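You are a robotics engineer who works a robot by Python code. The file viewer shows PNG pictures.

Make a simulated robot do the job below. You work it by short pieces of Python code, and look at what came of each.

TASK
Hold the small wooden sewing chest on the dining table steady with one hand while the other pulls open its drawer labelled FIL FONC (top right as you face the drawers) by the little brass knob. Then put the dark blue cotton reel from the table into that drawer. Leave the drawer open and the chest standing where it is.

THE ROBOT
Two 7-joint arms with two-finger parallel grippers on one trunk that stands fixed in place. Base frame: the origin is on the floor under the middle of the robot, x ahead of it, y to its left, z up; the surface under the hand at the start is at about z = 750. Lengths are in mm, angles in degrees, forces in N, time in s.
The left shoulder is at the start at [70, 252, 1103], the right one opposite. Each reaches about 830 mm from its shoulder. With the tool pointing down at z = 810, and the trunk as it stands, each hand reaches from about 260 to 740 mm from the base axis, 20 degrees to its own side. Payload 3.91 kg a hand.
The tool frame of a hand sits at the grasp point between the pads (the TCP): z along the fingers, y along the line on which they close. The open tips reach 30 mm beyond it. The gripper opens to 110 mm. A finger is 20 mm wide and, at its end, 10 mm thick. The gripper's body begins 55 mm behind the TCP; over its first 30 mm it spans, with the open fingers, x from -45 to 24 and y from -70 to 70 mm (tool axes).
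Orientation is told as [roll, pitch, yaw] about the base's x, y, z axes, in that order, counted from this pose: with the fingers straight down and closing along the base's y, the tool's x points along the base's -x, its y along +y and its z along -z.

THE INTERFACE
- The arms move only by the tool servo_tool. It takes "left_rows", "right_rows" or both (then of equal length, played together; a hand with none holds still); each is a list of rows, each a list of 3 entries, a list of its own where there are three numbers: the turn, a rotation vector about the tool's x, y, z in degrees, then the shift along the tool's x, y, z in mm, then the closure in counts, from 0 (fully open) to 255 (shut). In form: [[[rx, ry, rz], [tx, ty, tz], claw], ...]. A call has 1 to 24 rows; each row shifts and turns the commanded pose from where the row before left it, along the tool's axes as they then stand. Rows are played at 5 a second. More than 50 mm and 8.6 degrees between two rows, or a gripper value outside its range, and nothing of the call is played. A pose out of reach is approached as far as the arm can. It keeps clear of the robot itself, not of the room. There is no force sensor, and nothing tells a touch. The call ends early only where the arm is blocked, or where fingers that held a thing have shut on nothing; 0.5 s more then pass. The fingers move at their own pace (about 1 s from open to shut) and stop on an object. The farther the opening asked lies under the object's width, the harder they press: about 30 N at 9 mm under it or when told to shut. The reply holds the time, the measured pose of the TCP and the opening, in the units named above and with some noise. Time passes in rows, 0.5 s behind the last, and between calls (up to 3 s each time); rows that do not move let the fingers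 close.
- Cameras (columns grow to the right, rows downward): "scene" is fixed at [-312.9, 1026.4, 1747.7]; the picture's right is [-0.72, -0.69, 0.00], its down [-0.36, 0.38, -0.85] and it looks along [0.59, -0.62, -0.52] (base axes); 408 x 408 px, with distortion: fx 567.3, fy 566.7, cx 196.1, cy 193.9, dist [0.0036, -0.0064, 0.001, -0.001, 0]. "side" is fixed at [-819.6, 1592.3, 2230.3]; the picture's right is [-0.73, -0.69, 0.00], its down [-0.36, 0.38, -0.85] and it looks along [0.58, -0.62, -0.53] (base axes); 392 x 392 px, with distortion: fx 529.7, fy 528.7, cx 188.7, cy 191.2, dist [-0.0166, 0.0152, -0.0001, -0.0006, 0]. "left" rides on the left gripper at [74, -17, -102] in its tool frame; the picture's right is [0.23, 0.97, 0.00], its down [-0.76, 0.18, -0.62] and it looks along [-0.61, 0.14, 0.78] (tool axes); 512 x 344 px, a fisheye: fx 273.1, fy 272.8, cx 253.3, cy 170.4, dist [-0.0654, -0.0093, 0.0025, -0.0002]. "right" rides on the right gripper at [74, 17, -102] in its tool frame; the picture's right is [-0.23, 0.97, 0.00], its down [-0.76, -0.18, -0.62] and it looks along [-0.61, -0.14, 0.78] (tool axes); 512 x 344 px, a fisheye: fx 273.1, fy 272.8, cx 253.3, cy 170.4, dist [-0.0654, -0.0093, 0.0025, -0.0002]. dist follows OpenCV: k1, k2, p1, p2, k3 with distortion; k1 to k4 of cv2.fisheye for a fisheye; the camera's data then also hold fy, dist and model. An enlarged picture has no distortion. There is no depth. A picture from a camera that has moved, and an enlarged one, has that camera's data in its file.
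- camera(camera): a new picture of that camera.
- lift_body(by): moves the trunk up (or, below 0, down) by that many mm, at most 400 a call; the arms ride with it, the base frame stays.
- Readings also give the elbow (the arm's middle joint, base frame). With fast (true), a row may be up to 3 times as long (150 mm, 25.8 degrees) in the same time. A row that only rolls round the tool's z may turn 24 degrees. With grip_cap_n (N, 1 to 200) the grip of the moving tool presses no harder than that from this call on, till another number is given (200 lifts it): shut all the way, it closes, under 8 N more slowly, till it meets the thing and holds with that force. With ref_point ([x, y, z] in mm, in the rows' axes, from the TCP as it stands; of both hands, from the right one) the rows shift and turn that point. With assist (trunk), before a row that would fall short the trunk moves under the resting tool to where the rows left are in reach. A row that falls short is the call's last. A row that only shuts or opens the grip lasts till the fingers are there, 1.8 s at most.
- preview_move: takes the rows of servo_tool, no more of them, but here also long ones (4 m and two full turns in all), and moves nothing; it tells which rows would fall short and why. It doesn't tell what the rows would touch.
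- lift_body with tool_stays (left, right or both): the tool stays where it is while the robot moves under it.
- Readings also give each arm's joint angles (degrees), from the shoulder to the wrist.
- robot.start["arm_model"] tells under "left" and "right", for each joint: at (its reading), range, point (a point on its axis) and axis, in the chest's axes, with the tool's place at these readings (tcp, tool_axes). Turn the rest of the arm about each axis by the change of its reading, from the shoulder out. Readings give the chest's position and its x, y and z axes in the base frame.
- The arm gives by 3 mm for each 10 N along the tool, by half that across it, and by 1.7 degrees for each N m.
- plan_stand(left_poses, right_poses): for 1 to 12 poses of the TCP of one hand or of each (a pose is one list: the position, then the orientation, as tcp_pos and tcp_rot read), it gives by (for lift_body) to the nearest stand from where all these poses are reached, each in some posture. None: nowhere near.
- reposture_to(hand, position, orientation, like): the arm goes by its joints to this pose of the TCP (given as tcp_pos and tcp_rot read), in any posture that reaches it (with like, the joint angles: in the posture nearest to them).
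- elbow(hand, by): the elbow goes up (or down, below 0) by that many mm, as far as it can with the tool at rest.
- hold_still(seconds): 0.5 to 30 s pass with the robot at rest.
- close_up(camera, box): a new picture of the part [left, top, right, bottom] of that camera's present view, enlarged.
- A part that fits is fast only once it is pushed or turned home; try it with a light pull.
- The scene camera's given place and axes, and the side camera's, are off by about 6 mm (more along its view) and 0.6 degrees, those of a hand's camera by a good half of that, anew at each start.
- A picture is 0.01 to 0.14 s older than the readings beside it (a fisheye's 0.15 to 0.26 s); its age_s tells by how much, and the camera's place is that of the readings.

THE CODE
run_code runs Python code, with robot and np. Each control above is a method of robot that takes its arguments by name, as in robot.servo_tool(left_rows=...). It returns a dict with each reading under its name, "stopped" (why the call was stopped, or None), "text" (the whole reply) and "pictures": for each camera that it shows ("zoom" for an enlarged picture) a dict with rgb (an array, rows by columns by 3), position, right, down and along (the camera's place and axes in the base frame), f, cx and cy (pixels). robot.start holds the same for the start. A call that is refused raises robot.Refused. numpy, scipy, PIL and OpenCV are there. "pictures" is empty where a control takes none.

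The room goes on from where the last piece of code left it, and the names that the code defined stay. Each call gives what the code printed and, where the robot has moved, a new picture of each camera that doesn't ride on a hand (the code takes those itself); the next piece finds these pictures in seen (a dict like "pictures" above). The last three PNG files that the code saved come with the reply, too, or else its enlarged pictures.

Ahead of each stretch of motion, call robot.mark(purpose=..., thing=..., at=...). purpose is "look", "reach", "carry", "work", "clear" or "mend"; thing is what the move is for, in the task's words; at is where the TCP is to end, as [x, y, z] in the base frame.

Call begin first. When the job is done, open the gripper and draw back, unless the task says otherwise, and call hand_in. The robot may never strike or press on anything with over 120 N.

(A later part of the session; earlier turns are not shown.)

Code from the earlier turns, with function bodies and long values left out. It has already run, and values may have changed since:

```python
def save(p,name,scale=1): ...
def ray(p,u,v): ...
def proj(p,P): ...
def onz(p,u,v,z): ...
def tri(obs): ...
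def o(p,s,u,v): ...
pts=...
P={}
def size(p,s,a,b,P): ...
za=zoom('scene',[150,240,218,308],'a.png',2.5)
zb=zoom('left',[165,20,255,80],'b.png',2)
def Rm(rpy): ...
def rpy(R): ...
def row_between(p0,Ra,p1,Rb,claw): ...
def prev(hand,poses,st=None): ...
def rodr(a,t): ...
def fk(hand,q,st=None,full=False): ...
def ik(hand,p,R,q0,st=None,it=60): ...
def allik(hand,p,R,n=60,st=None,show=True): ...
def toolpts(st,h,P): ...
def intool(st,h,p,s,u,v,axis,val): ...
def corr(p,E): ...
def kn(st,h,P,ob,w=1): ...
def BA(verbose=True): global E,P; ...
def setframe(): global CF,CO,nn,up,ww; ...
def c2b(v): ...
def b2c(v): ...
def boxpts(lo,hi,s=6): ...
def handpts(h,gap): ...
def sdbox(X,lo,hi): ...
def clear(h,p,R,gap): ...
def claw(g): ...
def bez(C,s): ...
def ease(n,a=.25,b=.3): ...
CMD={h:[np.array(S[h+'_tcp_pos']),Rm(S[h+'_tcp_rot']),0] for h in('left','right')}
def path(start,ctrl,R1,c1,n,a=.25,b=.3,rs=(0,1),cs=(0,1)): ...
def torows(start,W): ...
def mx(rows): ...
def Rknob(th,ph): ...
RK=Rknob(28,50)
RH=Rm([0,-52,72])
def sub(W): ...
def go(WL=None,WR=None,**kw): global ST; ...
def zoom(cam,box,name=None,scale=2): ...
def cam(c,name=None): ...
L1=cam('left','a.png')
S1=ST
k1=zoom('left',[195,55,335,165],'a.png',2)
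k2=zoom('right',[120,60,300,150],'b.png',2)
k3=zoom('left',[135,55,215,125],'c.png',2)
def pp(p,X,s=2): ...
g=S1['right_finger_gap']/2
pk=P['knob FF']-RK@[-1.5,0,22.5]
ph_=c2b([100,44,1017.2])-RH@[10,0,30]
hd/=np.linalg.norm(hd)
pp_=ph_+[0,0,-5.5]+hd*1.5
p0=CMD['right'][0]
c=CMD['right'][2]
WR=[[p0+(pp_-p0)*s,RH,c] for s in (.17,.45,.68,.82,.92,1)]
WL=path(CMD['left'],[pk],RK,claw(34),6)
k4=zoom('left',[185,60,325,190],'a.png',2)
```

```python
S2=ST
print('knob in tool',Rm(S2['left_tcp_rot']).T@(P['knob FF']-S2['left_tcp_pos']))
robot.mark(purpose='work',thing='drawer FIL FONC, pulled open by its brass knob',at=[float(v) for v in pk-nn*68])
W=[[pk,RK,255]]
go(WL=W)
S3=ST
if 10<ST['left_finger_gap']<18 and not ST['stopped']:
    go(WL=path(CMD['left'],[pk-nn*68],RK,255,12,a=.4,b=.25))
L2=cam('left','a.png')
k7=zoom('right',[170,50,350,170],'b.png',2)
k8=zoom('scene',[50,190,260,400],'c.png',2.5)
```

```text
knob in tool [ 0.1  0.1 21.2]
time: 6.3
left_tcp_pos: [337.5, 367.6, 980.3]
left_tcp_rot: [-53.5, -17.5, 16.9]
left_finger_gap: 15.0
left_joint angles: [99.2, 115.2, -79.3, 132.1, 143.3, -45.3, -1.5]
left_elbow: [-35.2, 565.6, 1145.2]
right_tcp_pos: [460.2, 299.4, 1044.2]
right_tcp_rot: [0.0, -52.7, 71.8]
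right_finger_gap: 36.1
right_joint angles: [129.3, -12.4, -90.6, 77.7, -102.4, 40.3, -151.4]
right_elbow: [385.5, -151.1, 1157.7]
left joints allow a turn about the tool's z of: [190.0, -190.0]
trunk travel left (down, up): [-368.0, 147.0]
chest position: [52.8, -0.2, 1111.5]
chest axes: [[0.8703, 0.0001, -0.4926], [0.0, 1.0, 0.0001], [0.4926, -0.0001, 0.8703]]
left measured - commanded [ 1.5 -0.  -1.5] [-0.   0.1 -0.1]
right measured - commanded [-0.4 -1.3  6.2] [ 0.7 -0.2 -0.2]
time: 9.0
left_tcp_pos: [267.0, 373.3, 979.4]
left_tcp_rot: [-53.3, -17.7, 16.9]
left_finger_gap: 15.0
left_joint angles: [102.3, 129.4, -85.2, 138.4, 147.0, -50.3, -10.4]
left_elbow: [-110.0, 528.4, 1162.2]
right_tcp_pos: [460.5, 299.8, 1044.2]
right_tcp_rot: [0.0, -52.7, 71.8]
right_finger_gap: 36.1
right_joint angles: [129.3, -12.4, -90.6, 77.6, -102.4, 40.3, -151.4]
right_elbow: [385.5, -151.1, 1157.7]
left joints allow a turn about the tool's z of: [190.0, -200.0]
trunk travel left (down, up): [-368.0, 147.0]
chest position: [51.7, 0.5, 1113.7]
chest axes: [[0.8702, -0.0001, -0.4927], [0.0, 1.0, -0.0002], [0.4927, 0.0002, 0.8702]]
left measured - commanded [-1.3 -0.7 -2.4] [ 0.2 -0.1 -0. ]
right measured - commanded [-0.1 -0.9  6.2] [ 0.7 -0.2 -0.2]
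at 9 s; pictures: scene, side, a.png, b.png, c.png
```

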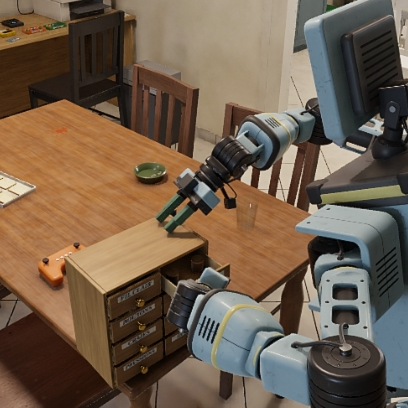

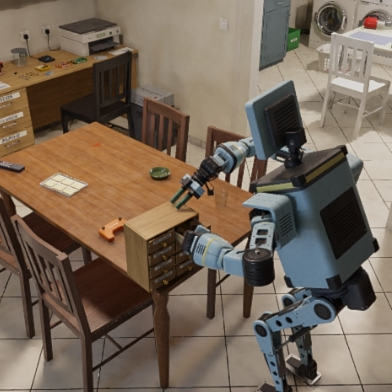

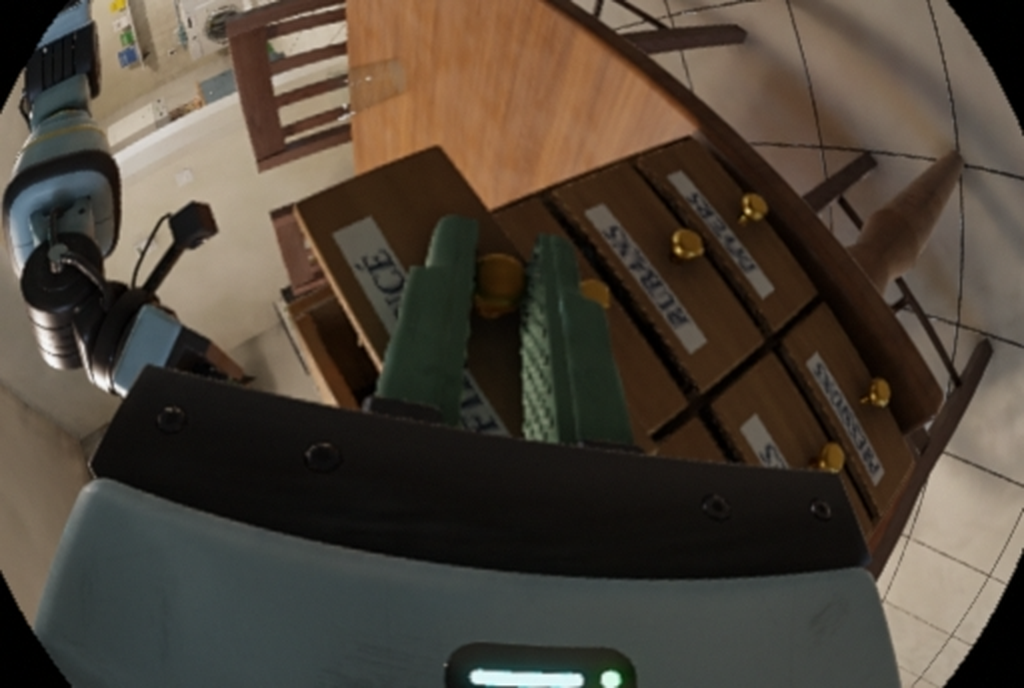

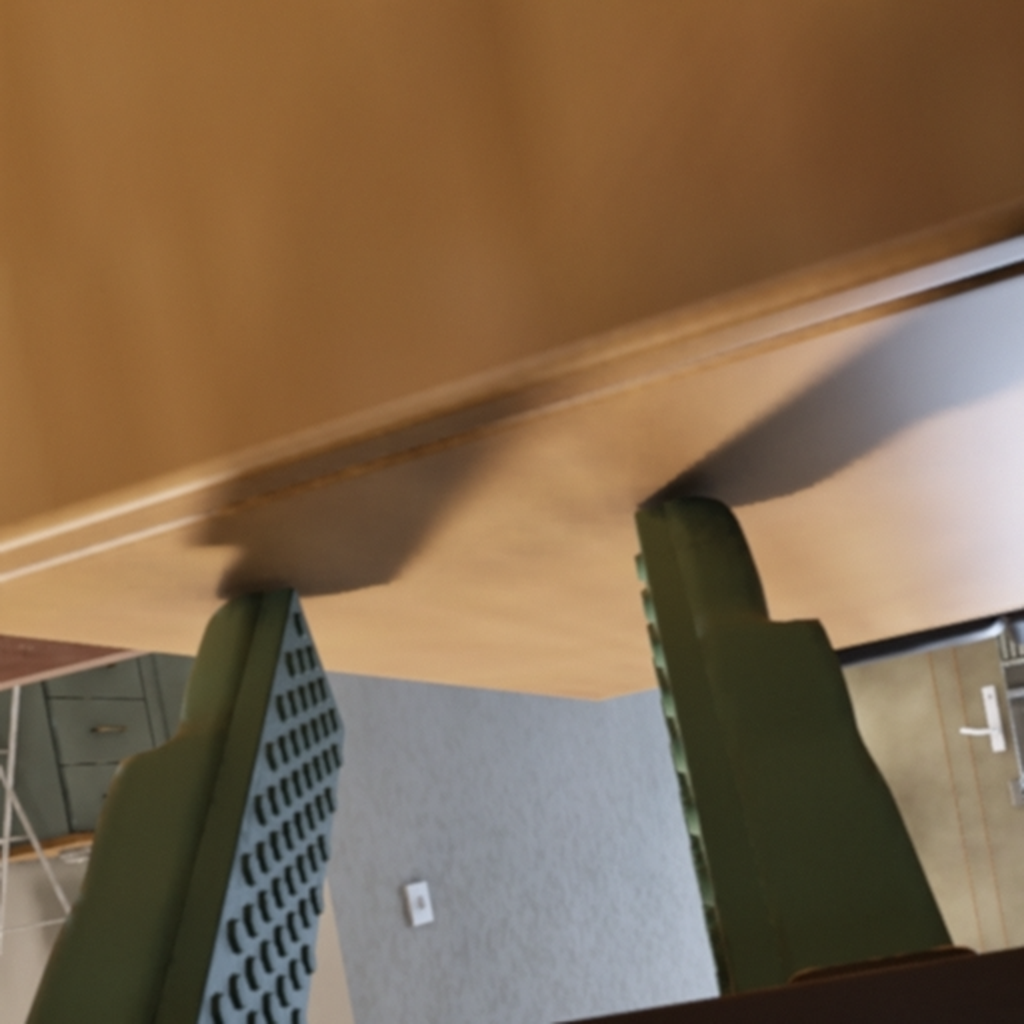

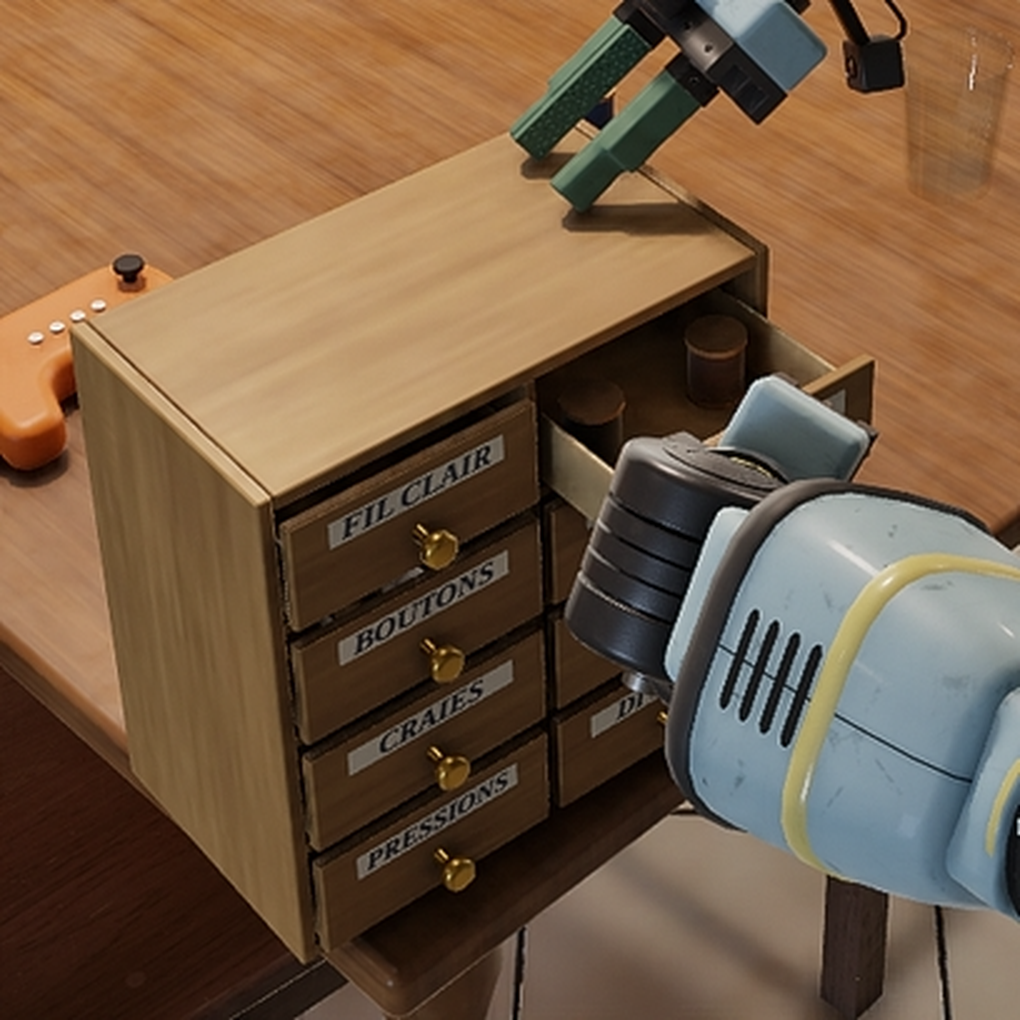

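```python
S4=ST
d1=zoom('scene',[160,235,240,315],'a.png',2.5)
d2=zoom('right',[380,0,512,110],'b.png',2)
d3=zoom('side',[160,210,225,275],'c.png',2.5)
def onplane(ob,axis,val):
    p,u,v=ob;oo,d=ray(corr(p,E),u,v);oo=b2c(oo);d=d@CF;return oo+d*(val-oo[axis])/d[axis]
print(pp(d1,[P['top FR']],2.5))
```

```text
[[616.3  76.4]]
at 9 s; pictures: a.png, b.png, c.png
```

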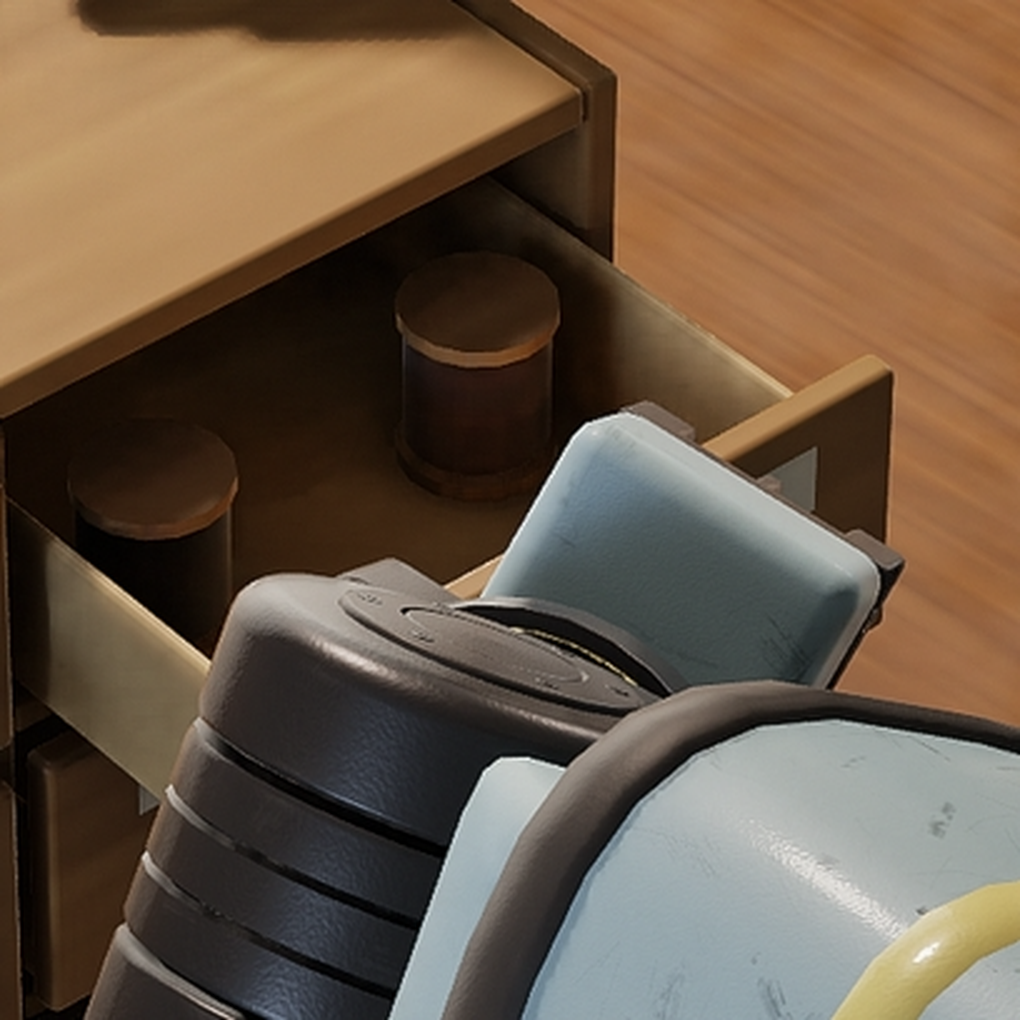

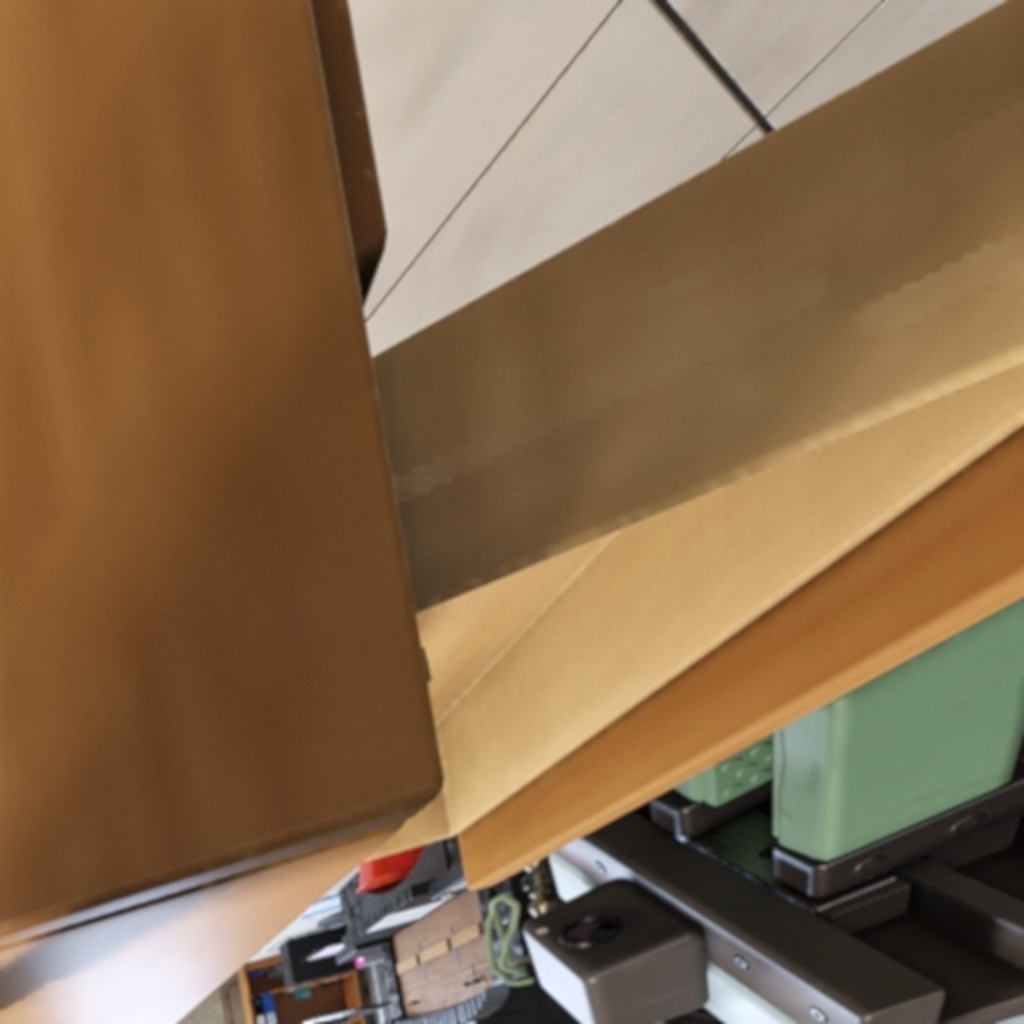

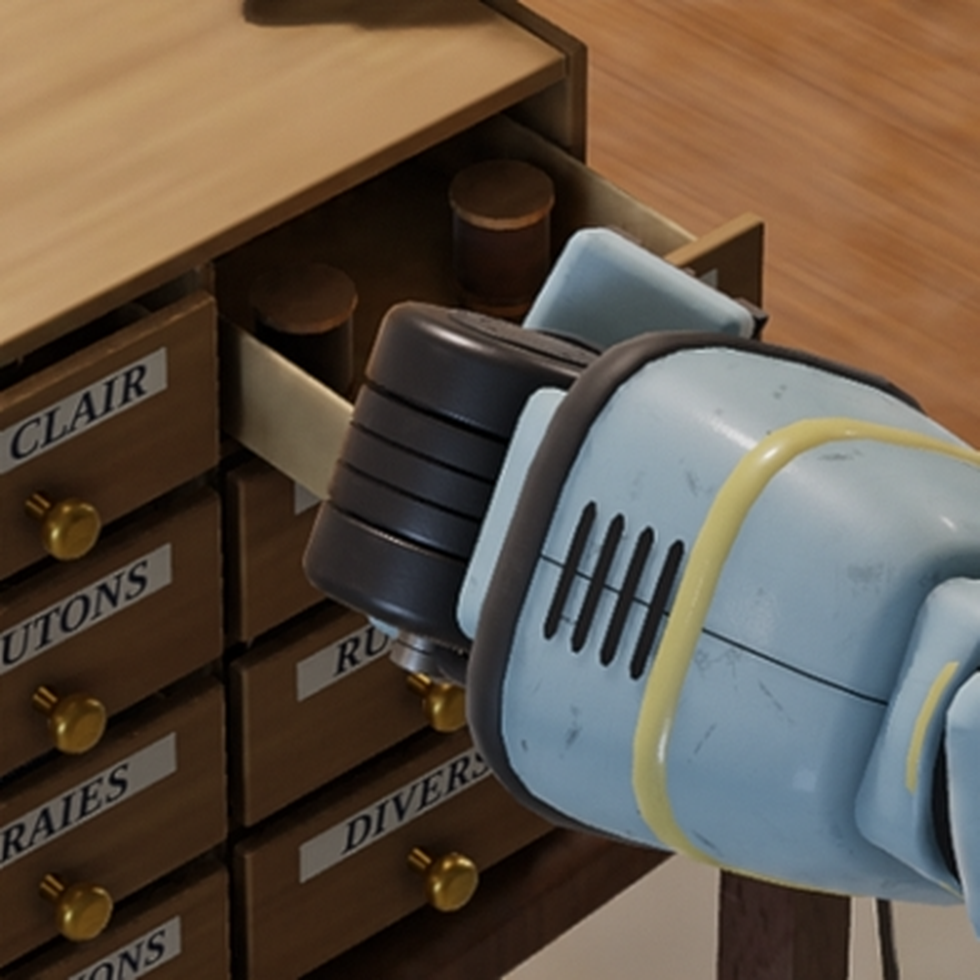

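```python
for w in (9,10,11,13):
    print('w',w,'right wall top',onplane(o(d2,2,420,610),1,w),onplane(o(d2,2,1020,362),1,w),'scene',onplane(o(d1,2.5,617,266),1,w),onplane(o(d1,2.5,792,394),1,w))
    print('   bottom',onplane(o(d2,2,372,357),1,w),onplane(o(d2,2,1005,2),1,w))
for w in (126,128,130):
    print('left wall top',onplane(o(d1,2.5,10,505),1,w),onplane(o(d1,2.5,205,668),1,w),'bottom',onplane(o(d1,2.5,15,680),1,w),onplane(o(d1,2.5,160,800),1,w))
for z in (978,982,986):
    a=onplane(o(d1,2.5,478,302),2,z);b=onplane(o(d1,2.5,154,471),2,z)
    print(z,'reel A',a,'reel B',b,'dia',size(corr(d1,E),2.5,(395,305),(561,298),c2b(a)),'bottom',onplane(o(d1,2.5,478,450),0,a[0]))
print('front top corner',onplane(o(d1,2.5,893,371),2,1002),onplane(o(d1,2.5,868,353),2,1002))
print('inner corner',onplane(o(d2,2,450,835),1,124),onplane(o(d2,2,440,722),1,124),onplane(o(d2,2,468,888),1,133))
for z in (945,947,949):print('floor edge',onplane(o(d2,2,440,722),2,z),onplane(o(d2,2,615,535),2,z))
for z in (985,987,989):print('inner front top',onplane(o(d2,2,460,833),2,z),onplane(o(d2,2,1020,428),2,z))
```

```text
w 9 right wall top [ -2.2   9.  988.3] [-51.3   9.  988.5] scene [-11.3   9.  988.1] [-55.1   9.  987.1]
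   bottom [ -1.8   9.  953. ] [-53.7   9.  953. ]
w 10 right wall top [ -2.7  10.  987.8] [-52.3  10.  987.9] scene [-12.4  10.  989.2] [-56.2  10.  988.2]
   bottom [ -2.3  10.  952.1] [-54.8  10.  952.1]
w 11 right wall top [ -3.3  11.  987.2] [-53.3  11.  987.3] scene [-13.5  11.  990.3] [-57.2  11.  989.4]
   bottom [ -2.9  11.  951.2] [-55.8  11.  951.2]
w 13 right wall top [ -4.4  13.  986. ] [-55.4  13.  986.1] scene [-15.6  13.  992.6] [-59.2  13.  991.6]
   bottom [ -4.   13.  949.3] [-57.9  13.  949.3]
left wall top [  5.9 126.  986.4] [-44.7 126.  985.1] bottom [  5.8 126.  949.5] [-32.6 126.  949.5]
left wall top [  3.2 128.  989.2] [-47.2 128.  987.8] bottom [  3.1 128.  952.4] [-35.2 128.  952.3]
left wall top [  0.5 130.  991.9] [-49.7 130.  990.6] bottom [  0.4 130.  955.2] [-37.8 130.  955.2]
978 reel A [  6.1  25.1 978. ] reel B [  5.9  96.1 978. ] dia 28.463318542060826 bottom [  6.1  24.6 945.5]
982 reel A [  2.2  28.5 982. ] reel B [  2.   99.2 982. ] dia 28.313601087396183 bottom [  2.2  28.  949.7]
986 reel A [ -1.7  31.9 986. ] reel B [ -1.9 102.2 986. ] dia 28.16388363273154 bottom [ -1.7  31.4 953.9]
front top corner [ -74.8    5.4 1002. ] [ -68.7    5.3 1002. ]
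inner corner [-63.1 124.  987.4] [-65.2 124.  954.7] [ -69.9  133.  1002.1]
floor edge [-77.5 146.5 945. ] [-77.2  85.7 945. ]
floor edge [-74.9 141.9 947. ] [-74.6  82.2 947. ]
floor edge [-72.4 137.2 949. ] [-72.1  78.7 949. ]
inner front top [-70.6 133.7 985. ] [-70.4  28.4 985. ]
inner front top [-66.7 126.5 987. ] [-66.5  24.5 987. ]
inner front top [-62.7 119.3 989. ] [-62.5  20.7 989. ]
at 9 s; pictures: none, as the robot has not moved
```

```python
robot.mark(purpose='work',thing='drawer FIL FONC, pulled open by its brass knob',at=[float(v) for v in pk-nn*96])
go(WL=path(CMD['left'],[pk-nn*84+[0,0,-1]],RK,255,3,a=.3,b=.3))
lag=(np.array(ST['left_tcp_pos'])-CMD['left'][0])@nn;print('lag',lag)
if lag<1.2 and ST['left_finger_gap']>12:
    go(WL=path(CMD['left'],[pk-nn*96+[0,0,-1]],RK,255,3,a=.3,b=.4))
    print('lag',(np.array(ST['left_tcp_pos'])-CMD['left'][0])@nn)
d4=zoom('scene',[160,235,240,315],'a.png',2.5)
d5=zoom('left',[185,60,325,190],'b.png',2)
```

```text
time: 10.0
left_tcp_pos: [252.5, 373.9, 980.5]
left_tcp_rot: [-53.6, -17.8, 16.9]
left_finger_gap: 15.0
left_joint angles: [103.0, 132.6, -86.6, 139.3, 147.6, -52.0, -12.4]
left_elbow: [-125.7, 515.0, 1163.1]
right_tcp_pos: [460.4, 299.6, 1044.2]
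right_tcp_rot: [0.0, -52.7, 71.8]
right_finger_gap: 36.1
right_joint angles: [129.3, -12.4, -90.6, 77.7, -102.4, 40.3, -151.4]
right_elbow: [385.5, -151.1, 1157.7]
left joints allow a turn about the tool's z of: [190.0, -200.0]
trunk travel left (down, up): [-368.0, 147.0]
chest position: [51.6, 0.2, 1113.7]
chest axes: [[0.8702, 0.0, -0.4926], [0.0, 1.0, 0.0], [0.4926, 0.0, 0.8702]]
left measured - commanded [ 0.1 -1.7 -0.3] [-0.1 -0.3 -0.1]
right measured - commanded [-0.2 -1.1  6.2] [ 0.7 -0.2 -0.2]
lag 0.2462719392215399
time: 10.9
left_tcp_pos: [239.5, 375.8, 979.4]
left_tcp_rot: [-53.5, -17.9, 17.0]
left_finger_gap: 15.0
left_joint angles: [103.6, 135.3, -87.6, 140.0, 147.9, -53.6, -14.1]
left_elbow: [-133.5, 506.7, 1164.2]
right_tcp_pos: [460.4, 299.5, 1044.2]
right_tcp_rot: [0.0, -52.7, 71.8]
right_finger_gap: 36.1
right_joint angles: [129.3, -12.4, -90.6, 77.6, -102.4, 40.3, -151.4]
right_elbow: [385.5, -151.1, 1157.7]
left joints allow a turn about the tool's z of: [190.0, -200.0]
trunk travel left (down, up): [-368.0, 147.0]
chest position: [51.5, 0.2, 1113.7]
chest axes: [[0.8703, 0.0, -0.4926], [0.0, 1.0, 0.0], [0.4926, 0.0, 0.8703]]
left measured - commanded [-1.  -0.9 -1.4] [ 0.1 -0.3  0. ]
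right measured - commanded [-0.2 -1.2  6.2] [ 0.7 -0.2 -0.2]
lag -0.8749373443315545
at 11 s; pictures: scene, side, a.png, b.png
```

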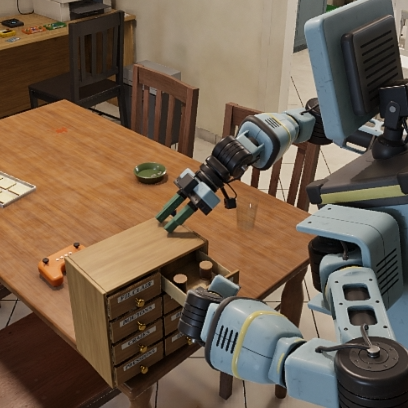

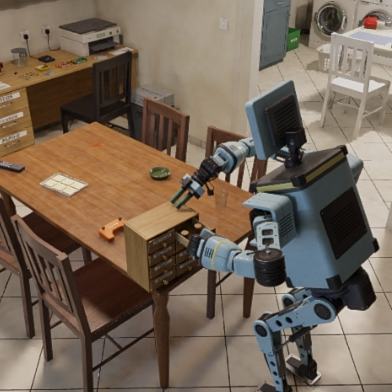

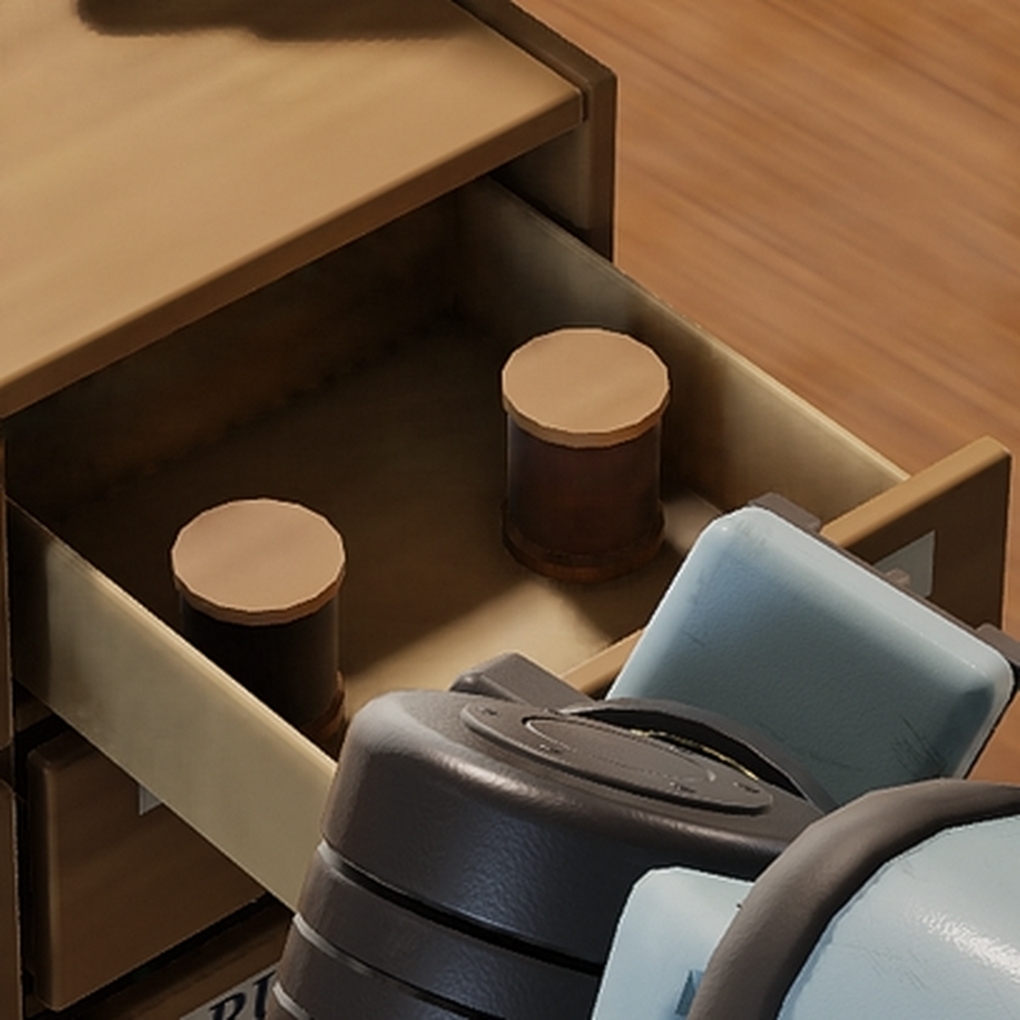

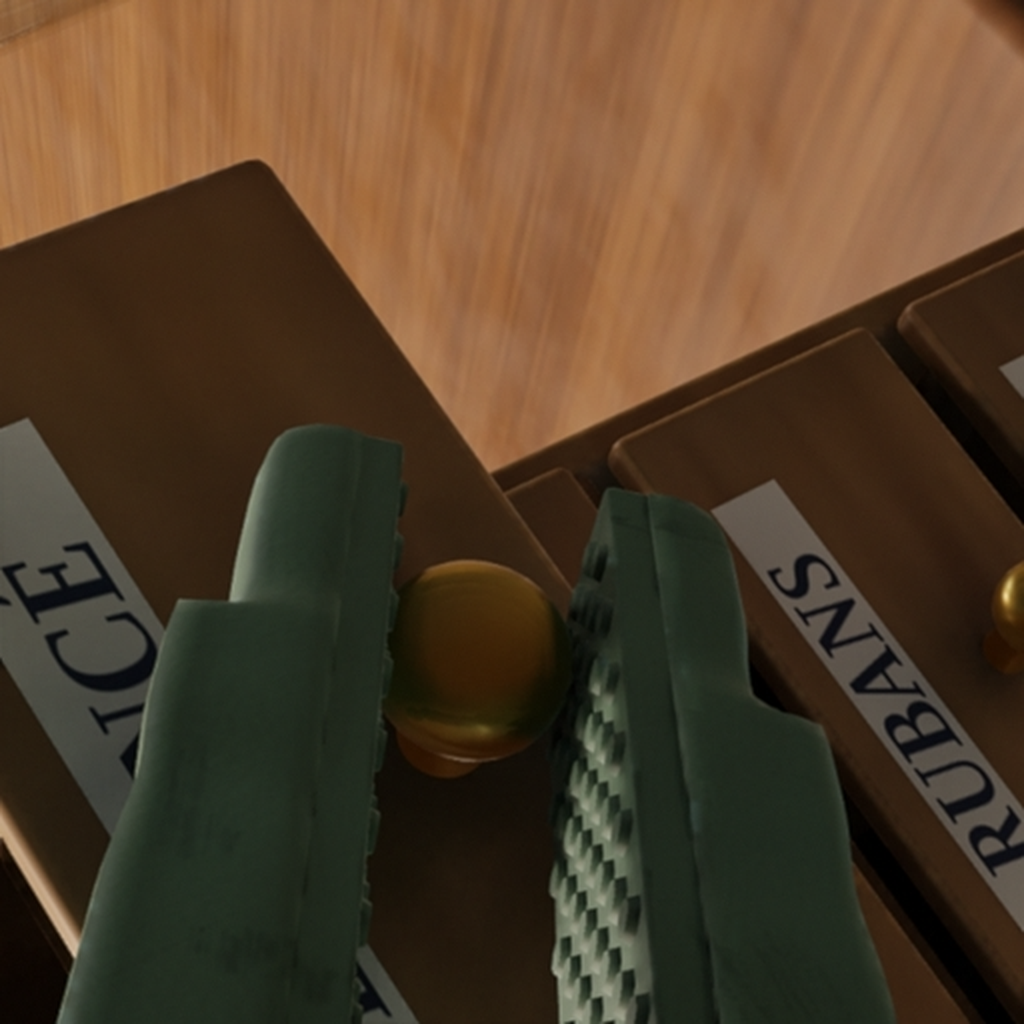

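```python
S5=ST
print('front top corner',onplane(o(d4,2.5,1010,453),2,1002),onplane(o(d4,2.5,986,435),2,1002))
for z in (986,988,990):
    a=onplane(o(d4,2.5,585,380),2,z);b=onplane(o(d4,2.5,258,556),2,z)
    print(z,'A',a,'B',b,'height',z-onplane(o(d4,2.5,582,531),0,a[0])[2], size(corr(d4,E),2.5,(501,380),(670,380),c2b(a)),size(corr(d4,E),2.5,(506,470),(661,470),c2b(a)))
print('back floor corner',onplane(o(d4,2.5,455,305),1,12.5))
DR={'case':([0,0,750],[148,267,1017.3]),'panel':([-104,5,946],[-96.5,133,1002.5]),'fwall':([-97,9,952],[-92.5,128,988]),'rwall':([-97,9,952],[30,12.5,988]),'lwall':([-97,124.5,952],[30,128,988])}
REELS={'A':[-30.5,33.5],'B':[-30.5,103.5]};RT=988.5
def sdcyl(X,c,r,z0,z1):
    d=np.stack([np.linalg.norm(X[:,:2]-c,axis=1)-r,abs(X[:,2]-(z0+z1)/2)-(z1-z0)/2],1);return np.linalg.norm(np.maximum(d,0),axis=1)+np.minimum(d.max(1),0)
def clearD(p,R,gap):
    Xc=b2c(p+np.vstack(list(handpts('right',gap).values()))@R.T)
    d={n:round(float(sdbox(Xc,*b).min()),1) for n,b in DR.items()}
    d.update({n:round(float(sdcyl(Xc,np.array(c),14.2,955,RT).min()),1) for n,c in REELS.items()});return d
def grasp_pose(top,R,depth,inside):
    hd=R[:,2]*[1,1,0];hd/=np.linalg.norm(hd)
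    return np.array(top)+hd*inside-[0,0,depth]-R@[10,0,30]
for pitch,yaw,w0 in ((-55,85,70),(-55,85,64),(-58,85,70),(-60,85,70),(-60,85,66),(-63,85,70),(-65,85,70),(-55,78,64),(-58,75,62),(-60,75,62),(-50,85,64)):
    RD=Rm([0,pitch,yaw]);pd=grasp_pose(c2b([-63,w0,RT+2]),RD,13,3)
    W=[[CMD['right'][0]+[0,-15,30],RH,170],[np.array([380,270,1080]),Rm([0,-57,78]),170],[pd+[0,-15,55],RD,170],[pd,RD,170]]
    print(pitch,yaw,w0,pd,'wrist',pd-190*RD[:,2],clearD(pd,RD,34));print('      ',robot.preview_move(right_rows=torows(CMD['right'],W))['text'], robot.plan_stand(right_poses=[list(pd)+[0,pitch,yaw]])['text'])
```

```text
front top corner [-102.4    5.6 1002. ] [ -96.6    5.3 1002. ]
986 A [-29.2  32.  986. ] B [-29.6 102.8 986. ] height 32.375529461025394 28.225403647048605 25.846127963141303
988 A [-31.1  33.8 988. ] B [-31.5 104.4 988. ] height 32.2894763099838 28.150381401430337 25.77742975834044
990 A [-33.   35.5 990. ] B [-33.3 105.9 990. ] height 32.203423158942314 28.075359155812063 25.70873155353957
back floor corner [ 26.6  12.5 959. ]
-55 85 70 [ 304.3  341.4 1002.9] wrist [ 290.7  186.3 1111.9] {'case': 8.7, 'panel': 2.6, 'fwall': 2.4, 'rwall': 26.0, 'lwall': 40.3, 'A': 6.1, 'B': 7.7}
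       right hand would fall short: row 3, 4 (row 3: the arm would meet the robot's body; short by 38.0 mm and 3.0 degrees; no clear posture reaches the last pose from here; it does with the tool turned by [15.0, -1.0, 0.0] degrees about the base axes; with assist the robot looks for a place from which the rows are in reach) by: None
-55 85 64 [ 303.7  335.4 1002.9] wrist [ 290.2  180.4 1111.9] {'case': 11.0, 'panel': 2.6, 'fwall': 2.4, 'rwall': 22.6, 'lwall': 46.2, 'A': 2.9, 'B': 12.5}
       right hand would fall short: row 3, 4 (row 3: the arm would meet the robot's body; short by 36.0 mm and 3.0 degrees; the last pose is in reach with the trunk moved by 100.0 mm; with assist the robot looks for a place from which the rows are in reach) by: 100.0
-58 85 70 [ 304.2  340.1 1001.9] wrist [ 290.1  179.6 1102.6] {'case': 8.7, 'panel': 2.6, 'fwall': 2.4, 'rwall': 23.1, 'lwall': 41.2, 'A': 4.8, 'B': 8.6}
       right hand would fall short: row 3, 4 (row 3: the arm would meet the robot's body; short by 33.0 mm and 2.0 degrees; the last pose is in reach with the trunk moved by 100.0 mm; with assist the robot looks for a place from which the rows are in reach) by: None
-60 85 70 [ 304.1  339.2 1001.2] wrist [ 289.8  175.3 1096.2] {'case': 8.6, 'panel': 2.6, 'fwall': 2.4, 'rwall': 21.0, 'lwall': 41.9, 'A': 3.9, 'B': 9.1}
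       right hand would fall short: row 3, 4 (row 3: the arm would meet the robot's body; short by 25.0 mm and 2.0 degrees; the last pose is in reach with the trunk moved by 50.0 mm; with assist the robot looks for a place from which the rows are in reach) by: 100.0
-60 85 66 [ 303.7  335.3 1001.2] wrist [ 289.4  171.3 1096.2] {'case': 10.0, 'panel': 2.6, 'fwall': 2.4, 'rwall': 19.1, 'lwall': 45.8, 'A': 1.9, 'B': 12.5}
       right hand would fall short: row 3, 4 (row 3: the arm would meet the robot's body; short by 19.0 mm and 1.0 degrees; the last pose is in reach with the trunk moved by 50.0 mm; with assist the robot looks for a place from which the rows are in reach) by: 100.0
-63 85 70 [ 304.  338. 1000.] wrist [ 289.3  169.4 1086.3] {'case': 8.6, 'panel': 2.6, 'fwall': 2.4, 'rwall': 18.0, 'lwall': 42.9, 'A': 2.6, 'B': 10.0}
       right hand would fall short: row 4 (row 4: the arm would meet the robot's body; short by 10.0 mm and 0.0 degrees; the last pose is in reach with the trunk moved by 50.0 mm; with assist the robot looks for a place from which the rows are in reach) by: 100.0
-65 85 70 [303.9 337.3 999.2] wrist [ 288.9  165.7 1079.5] {'case': 8.7, 'panel': 2.6, 'fwall': 2.2, 'rwall': 16.0, 'lwall': 43.5, 'A': 1.7, 'B': 10.6}
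       every row is in reach by: 100.0
-55 78 64 [ 301.8  335.7 1002.9] wrist [ 269.5  183.5 1111.9] {'case': 20.9, 'panel': -0.8, 'fwall': 1.3, 'rwall': 20.8, 'lwall': 43.4, 'A': 1.4, 'B': 15.3}
       right hand would fall short: row 3, 4 (row 3: the arm would meet the robot's body; short by 44.0 mm and 1.0 degrees; the last pose is in reach with the trunk moved by 100.0 mm; with assist the robot looks for a place from which the rows are in reach) by: 100.0
-58 75 62 [ 300.5  332.6 1001.9] wrist [ 258.8  177.  1102.6] {'case': 26.1, 'panel': -2.5, 'fwall': 0.8, 'rwall': 16.5, 'lwall': 45.1, 'A': 0.1, 'B': 19.5}
       right hand would fall short: row 3, 4 (row 3: the arm would meet the robot's body; short by 36.0 mm and 1.0 degrees; the last pose is in reach with the trunk moved by 100.0 mm; with assist the robot looks for a place from which the rows are in reach) by: 100.0
-60 75 62 [ 300.3  331.8 1001.2] wrist [ 257.7  172.9 1096.2] {'case': 26.3, 'panel': -2.7, 'fwall': 0.3, 'rwall': 14.9, 'lwall': 45.7, 'A': -0.5, 'B': 20.2}
       right hand would fall short: row 3, 4 (row 3: the arm would meet the robot's body; short by 35.0 mm and 1.0 degrees; the last pose is in reach with the trunk moved by 50.0 mm; with assist the robot looks for a place from which the rows are in reach) by: 100.0
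-50 85 64 [ 303.9  337.7 1004.4] wrist [ 291.3  192.7 1126.6] {'case': 11.6, 'panel': 2.6, 'fwall': 2.4, 'rwall': 26.8, 'lwall': 44.7, 'A': 4.9, 'B': 10.8}
       right hand would fall short: row 3, 4 (row 3: the arm would meet the robot's body; short by 49.0 mm and 5.0 degrees; no clear posture reaches the last pose from here; it does with the tool turned by [30.0, -3.0, 0.0] degrees about the base axes; with assist the robot looks for a place from which the rows are in reach) by: None
at 11 s; pictures: scene, side
```

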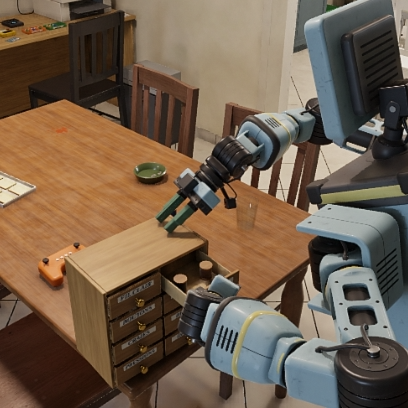

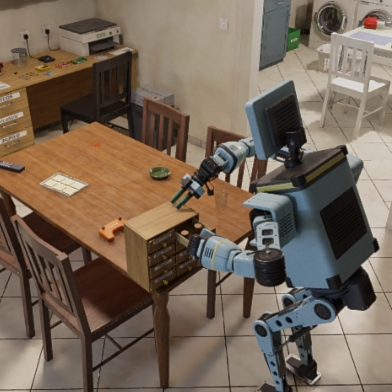

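```python
RG=Rm([0,-53,3]);top=np.array([772,-1,783.])
pg=grasp_pose(top,RG,14,3.5);preg=pg-RG[:,2]*48+[0,0,8]
pl=CMD['left'][0];pl_end=pl-RK[:,2]*110+[15,20,-5]
WL=path([pl,RK,claw(40)],[pl-RK[:,2]*70,pl_end],RK,0,9,cs=(.4,1));WL+=[WL[-1]]*9
WR=path(CMD['right'],[[458,275,1130],[620,40,990],preg],RG,claw(52),18,rs=(.06,1),cs=(.2,.8))
rl,rr=torows(CMD['left'],WL),torows(CMD['right'],WR)
print(pg,preg,pl_end,mx(rl),mx(rr))
print(robot.preview_move(left_rows=rl+[rl[-1]],right_rows=torows(CMD['right'],WR+[[pg,RG,130]]))['text'])
GL=np.array([573,-117]);q=S5['right_joint angles']
for b in WR+[[pg,RG,130]]:
    q,ok=ik('right',b[0],b[1],q,S5);_,_,jp,_=fk('right',q,S5,True)
    seg=np.array([jp[3]+(jp[5]-jp[3])*s for s in np.linspace(0,1,20)])
    X=b[0]+np.vstack(list(handpts('right',52).values()))@b[1].T
    print(b[0],min(clear('right',b[0],b[1],52).values(),key=lambda v:v[1]),'glass: hand',round(sdcyl(X,GL,36,750,856).min()),'forearm axis',round(sdcyl(seg,GL,36,750,856).min()),'zmin',round(X[:,2].min()),ok,jp[3])
allik('right',pg,RG,30,S5);
```

```text
[757.6  -1.8 795. ] [719.3  -3.8 831.9] [ 210.7  475.4 1038.2] (np.float64(0.0), np.float64(19.8)) (np.float64(5.6), np.float64(48.6))
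every row is in reach
[ 460.5  300.  1040.3] ('case', -1.0) glass: hand 330 forearm axis 336 zmin 1014 True [ 382.6 -149.5 1156.2]
[ 460.9  297.4 1046.6] ('case', 5.3) glass: hand 331 forearm axis 339 zmin 1020 True [ 382.9 -152.  1159.5]
[ 462.8  291.3 1055.2] ('case', 13.8) glass: hand 334 forearm axis 345 zmin 1029 True [ 383.3 -157.3 1165.9]
[ 468.1  279.7 1063.2] ('case', 21.9) glass: hand 336 forearm axis 355 zmin 1037 True [ 383.2 -165.3 1177.1]
[ 479.   259.9 1067.3] ('case', 25.9) glass: hand 328 forearm axis 362 zmin 1041 True [ 384.3 -178.9 1186.5]
[ 494.   235.8 1064.8] ('case', 23.5) glass: hand 313 forearm axis 362 zmin 1038 True [ 386.6 -195.2 1190.4]
[ 512.5  208.4 1056.4] ('case', 28.0) glass: hand 290 forearm axis 355 zmin 1030 True [ 389.6 -213.1 1189.4]
[ 533.8  178.8 1042.6] ('case', 49.5) glass: hand 263 forearm axis 342 zmin 1016 True [ 392.7 -231.4 1183.9]
[ 557.4  148.1 1024. ] ('case', 87.2) glass: hand 230 forearm axis 322 zmin 998 True [ 395.5 -248.9 1174.3]
[ 582.6  117.3 1001.2] ('case', 126.3) glass: hand 195 forearm axis 296 zmin 975 True [ 397.9 -264.1 1161.1]
[608.8  87.5 974.7] ('case', 153.4) glass: hand 158 forearm axis 265 zmin 948 True [ 399.6 -275.7 1145. ]
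[635.5  59.8 945. ] ('case', 185.2) glass: hand 121 forearm axis 230 zmin 919 True [ 400.9 -282.1 1126.4]
[662.   35.2 912.9] ('case', 211.0) glass: hand 88 forearm axis 193 zmin 887 True [ 401.7 -282.1 1105.7]
[683.5  17.9 884.6] ('case', 225.5) glass: hand 67 forearm axis 162 zmin 858 True [ 401.7 -276.  1086.9]
[699.6   6.8 861.8] ('case', 235.1) glass: hand 47 forearm axis 139 zmin 836 True [ 401.1 -266.8 1071.5]
[710.7   0.4 845.3] ('case', 238.7) glass: hand 38 forearm axis 123 zmin 819 True [ 400.1 -257.5 1059.9]
[717.2  -2.8 835.3] ('case', 237.5) glass: hand 34 forearm axis 115 zmin 809 True [ 399.1 -250.6 1052.7]
[719.3  -3.8 831.9] ('case', 236.8) glass: hand 33 forearm axis 112 zmin 806 True [ 398.7 -248.1 1050.2]
[757.6  -1.8 795. ] ('case', 237.5) glass: hand 30 forearm axis 82 zmin 769 True [ 387.6 -198.3 1018.9]
    [ 111.   -7. -124.   41.   46.  -37.   87.] elb [ 391. -188. 1041.] wr [606. -10. 909.] marg 16
    [  98.   -3.  -86.   41. -158.   45. -111.] elb [ 377. -203.  986.] wr [606. -10. 909.] marg 6
    [ 90.  -6. -62.  41.   7. -48.  56.] elb [ 361. -193.  953.] wr [606. -10. 909.] marg 17
    [  80.  -16.  -23.   41.  161.   46. -145.] elb [ 330. -148.  923.] wr [606. -10. 909.] marg 3
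    [ 78. -23.  -4.  41. -32. -43.  25.] elb [ 318. -120.  925.] wr [606. -10. 909.] marg 0
    [  78.  -23.   -4.   41.  148.   43. -155.] elb [ 318. -120.  925.] wr [606. -10. 909.] marg 0
at 11 s; pictures: scene, side
```

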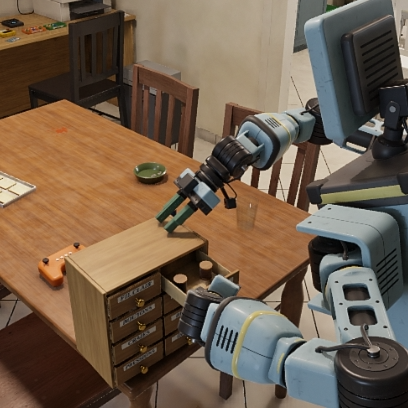

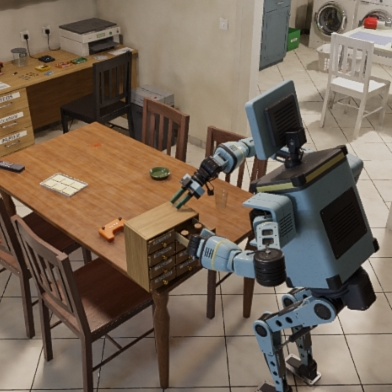

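```python
RG=Rm([0,-53,-4]);pg=grasp_pose(top,RG,14,3.5);preg=pg-RG[:,2]*38+[0,0,20]
WR=path(CMD['right'],[[458,275,1130],[630,50,990],preg],RG,claw(52),19,rs=(.06,1),cs=(.2,.8))
WL=path([pl,RK,claw(40)],[pl-RK[:,2]*70,pl_end],RK,0,9,cs=(.4,1));WL+=[WL[-1]]*10
rl,rr=torows(CMD['left'],WL),torows(CMD['right'],WR)
t=robot.preview_move(left_rows=rl+[rl[-1]],right_rows=torows(CMD['right'],WR+[[pg,RG,130]]))['text'];print(t,mx(rr))
assert t=='every row is in reach'
robot.mark(purpose='clear',thing='brass knob of drawer FIL FONC',at=[float(v) for v in pl_end])
go(WL=[[pl,RK,claw(40)]])
assert ST['left_finger_gap']>30
robot.mark(purpose='reach',thing='dark blue cotton reel (right hand), while the left hand draws back from the knob',at=[float(v) for v in pg])
go(WL,WR);S6=ST
R2=cam('right','a.png');L3=cam('left','b.png')
e1=zoom('scene',[140,140,280,260],'c.png',2.5)
```

```text
every row is in reach (np.float64(5.9), np.float64(45.9))
time: 12.1
left_tcp_pos: [240.3, 374.3, 980.2]
left_tcp_rot: [-53.5, -17.9, 17.0]
left_finger_gap: 39.9
left_joint angles: [103.5, 135.3, -87.5, 140.2, 147.9, -53.4, -13.9]
left_elbow: [-133.5, 506.7, 1164.2]
right_tcp_pos: [460.3, 299.2, 1044.2]
right_tcp_rot: [0.0, -52.7, 71.8]
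right_finger_gap: 36.1
right_joint angles: [129.3, -12.4, -90.6, 77.6, -102.4, 40.3, -151.4]
right_elbow: [385.5, -151.1, 1157.7]
left joints allow a turn about the tool's z of: [190.0, -200.0]
trunk travel left (down, up): [-368.0, 147.0]
chest position: [52.3, -0.3, 1112.2]
chest axes: [[0.8703, 0.0002, -0.4925], [0.0, 1.0, 0.0004], [0.4925, -0.0003, 0.8703]]
left measured - commanded [-0.2 -2.4 -0.6] [ 0.1 -0.3  0. ]
right measured - commanded [-0.3 -1.5  6.2] [ 0.7 -0.2 -0.2]
time: 16.4
left_tcp_pos: [212.3, 473.8, 1037.5]
left_tcp_rot: [-53.8, -17.7, 17.2]
left_finger_gap: 109.9
left_joint angles: [115.3, 137.3, -81.2, 121.5, 150.0, -80.1, -10.5]
left_elbow: [-154.1, 502.5, 1124.5]
right_tcp_pos: [725.4, 1.0, 838.6]
right_tcp_rot: [0.0, -52.9, -3.9]
right_finger_gap: 51.3
right_joint angles: [112.4, -0.1, -108.1, 58.4, -144.2, 57.3, -89.9]
right_elbow: [398.8, -221.4, 1052.4]
left joints allow a turn about the tool's z of: [190.0, -200.0]
right joints allow a turn about the tool's z of: [280.0, -100.0]
trunk travel left (down, up): [-368.0, 147.0]
chest position: [53.2, 0.1, 1112.6]
chest axes: [[0.87, 0.0, -0.4931], [0.0, 1.0, 0.0], [0.4931, 0.0, 0.87]]
left measured - commanded [ 1.6 -1.6 -0.7] [-0.3 -0.2  0.1]
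right measured - commanded [-1.9 -1.1  0.7] [0.  0.1 0.1]
at 17 s; pictures: scene, side, a.png, b.png, c.png
```

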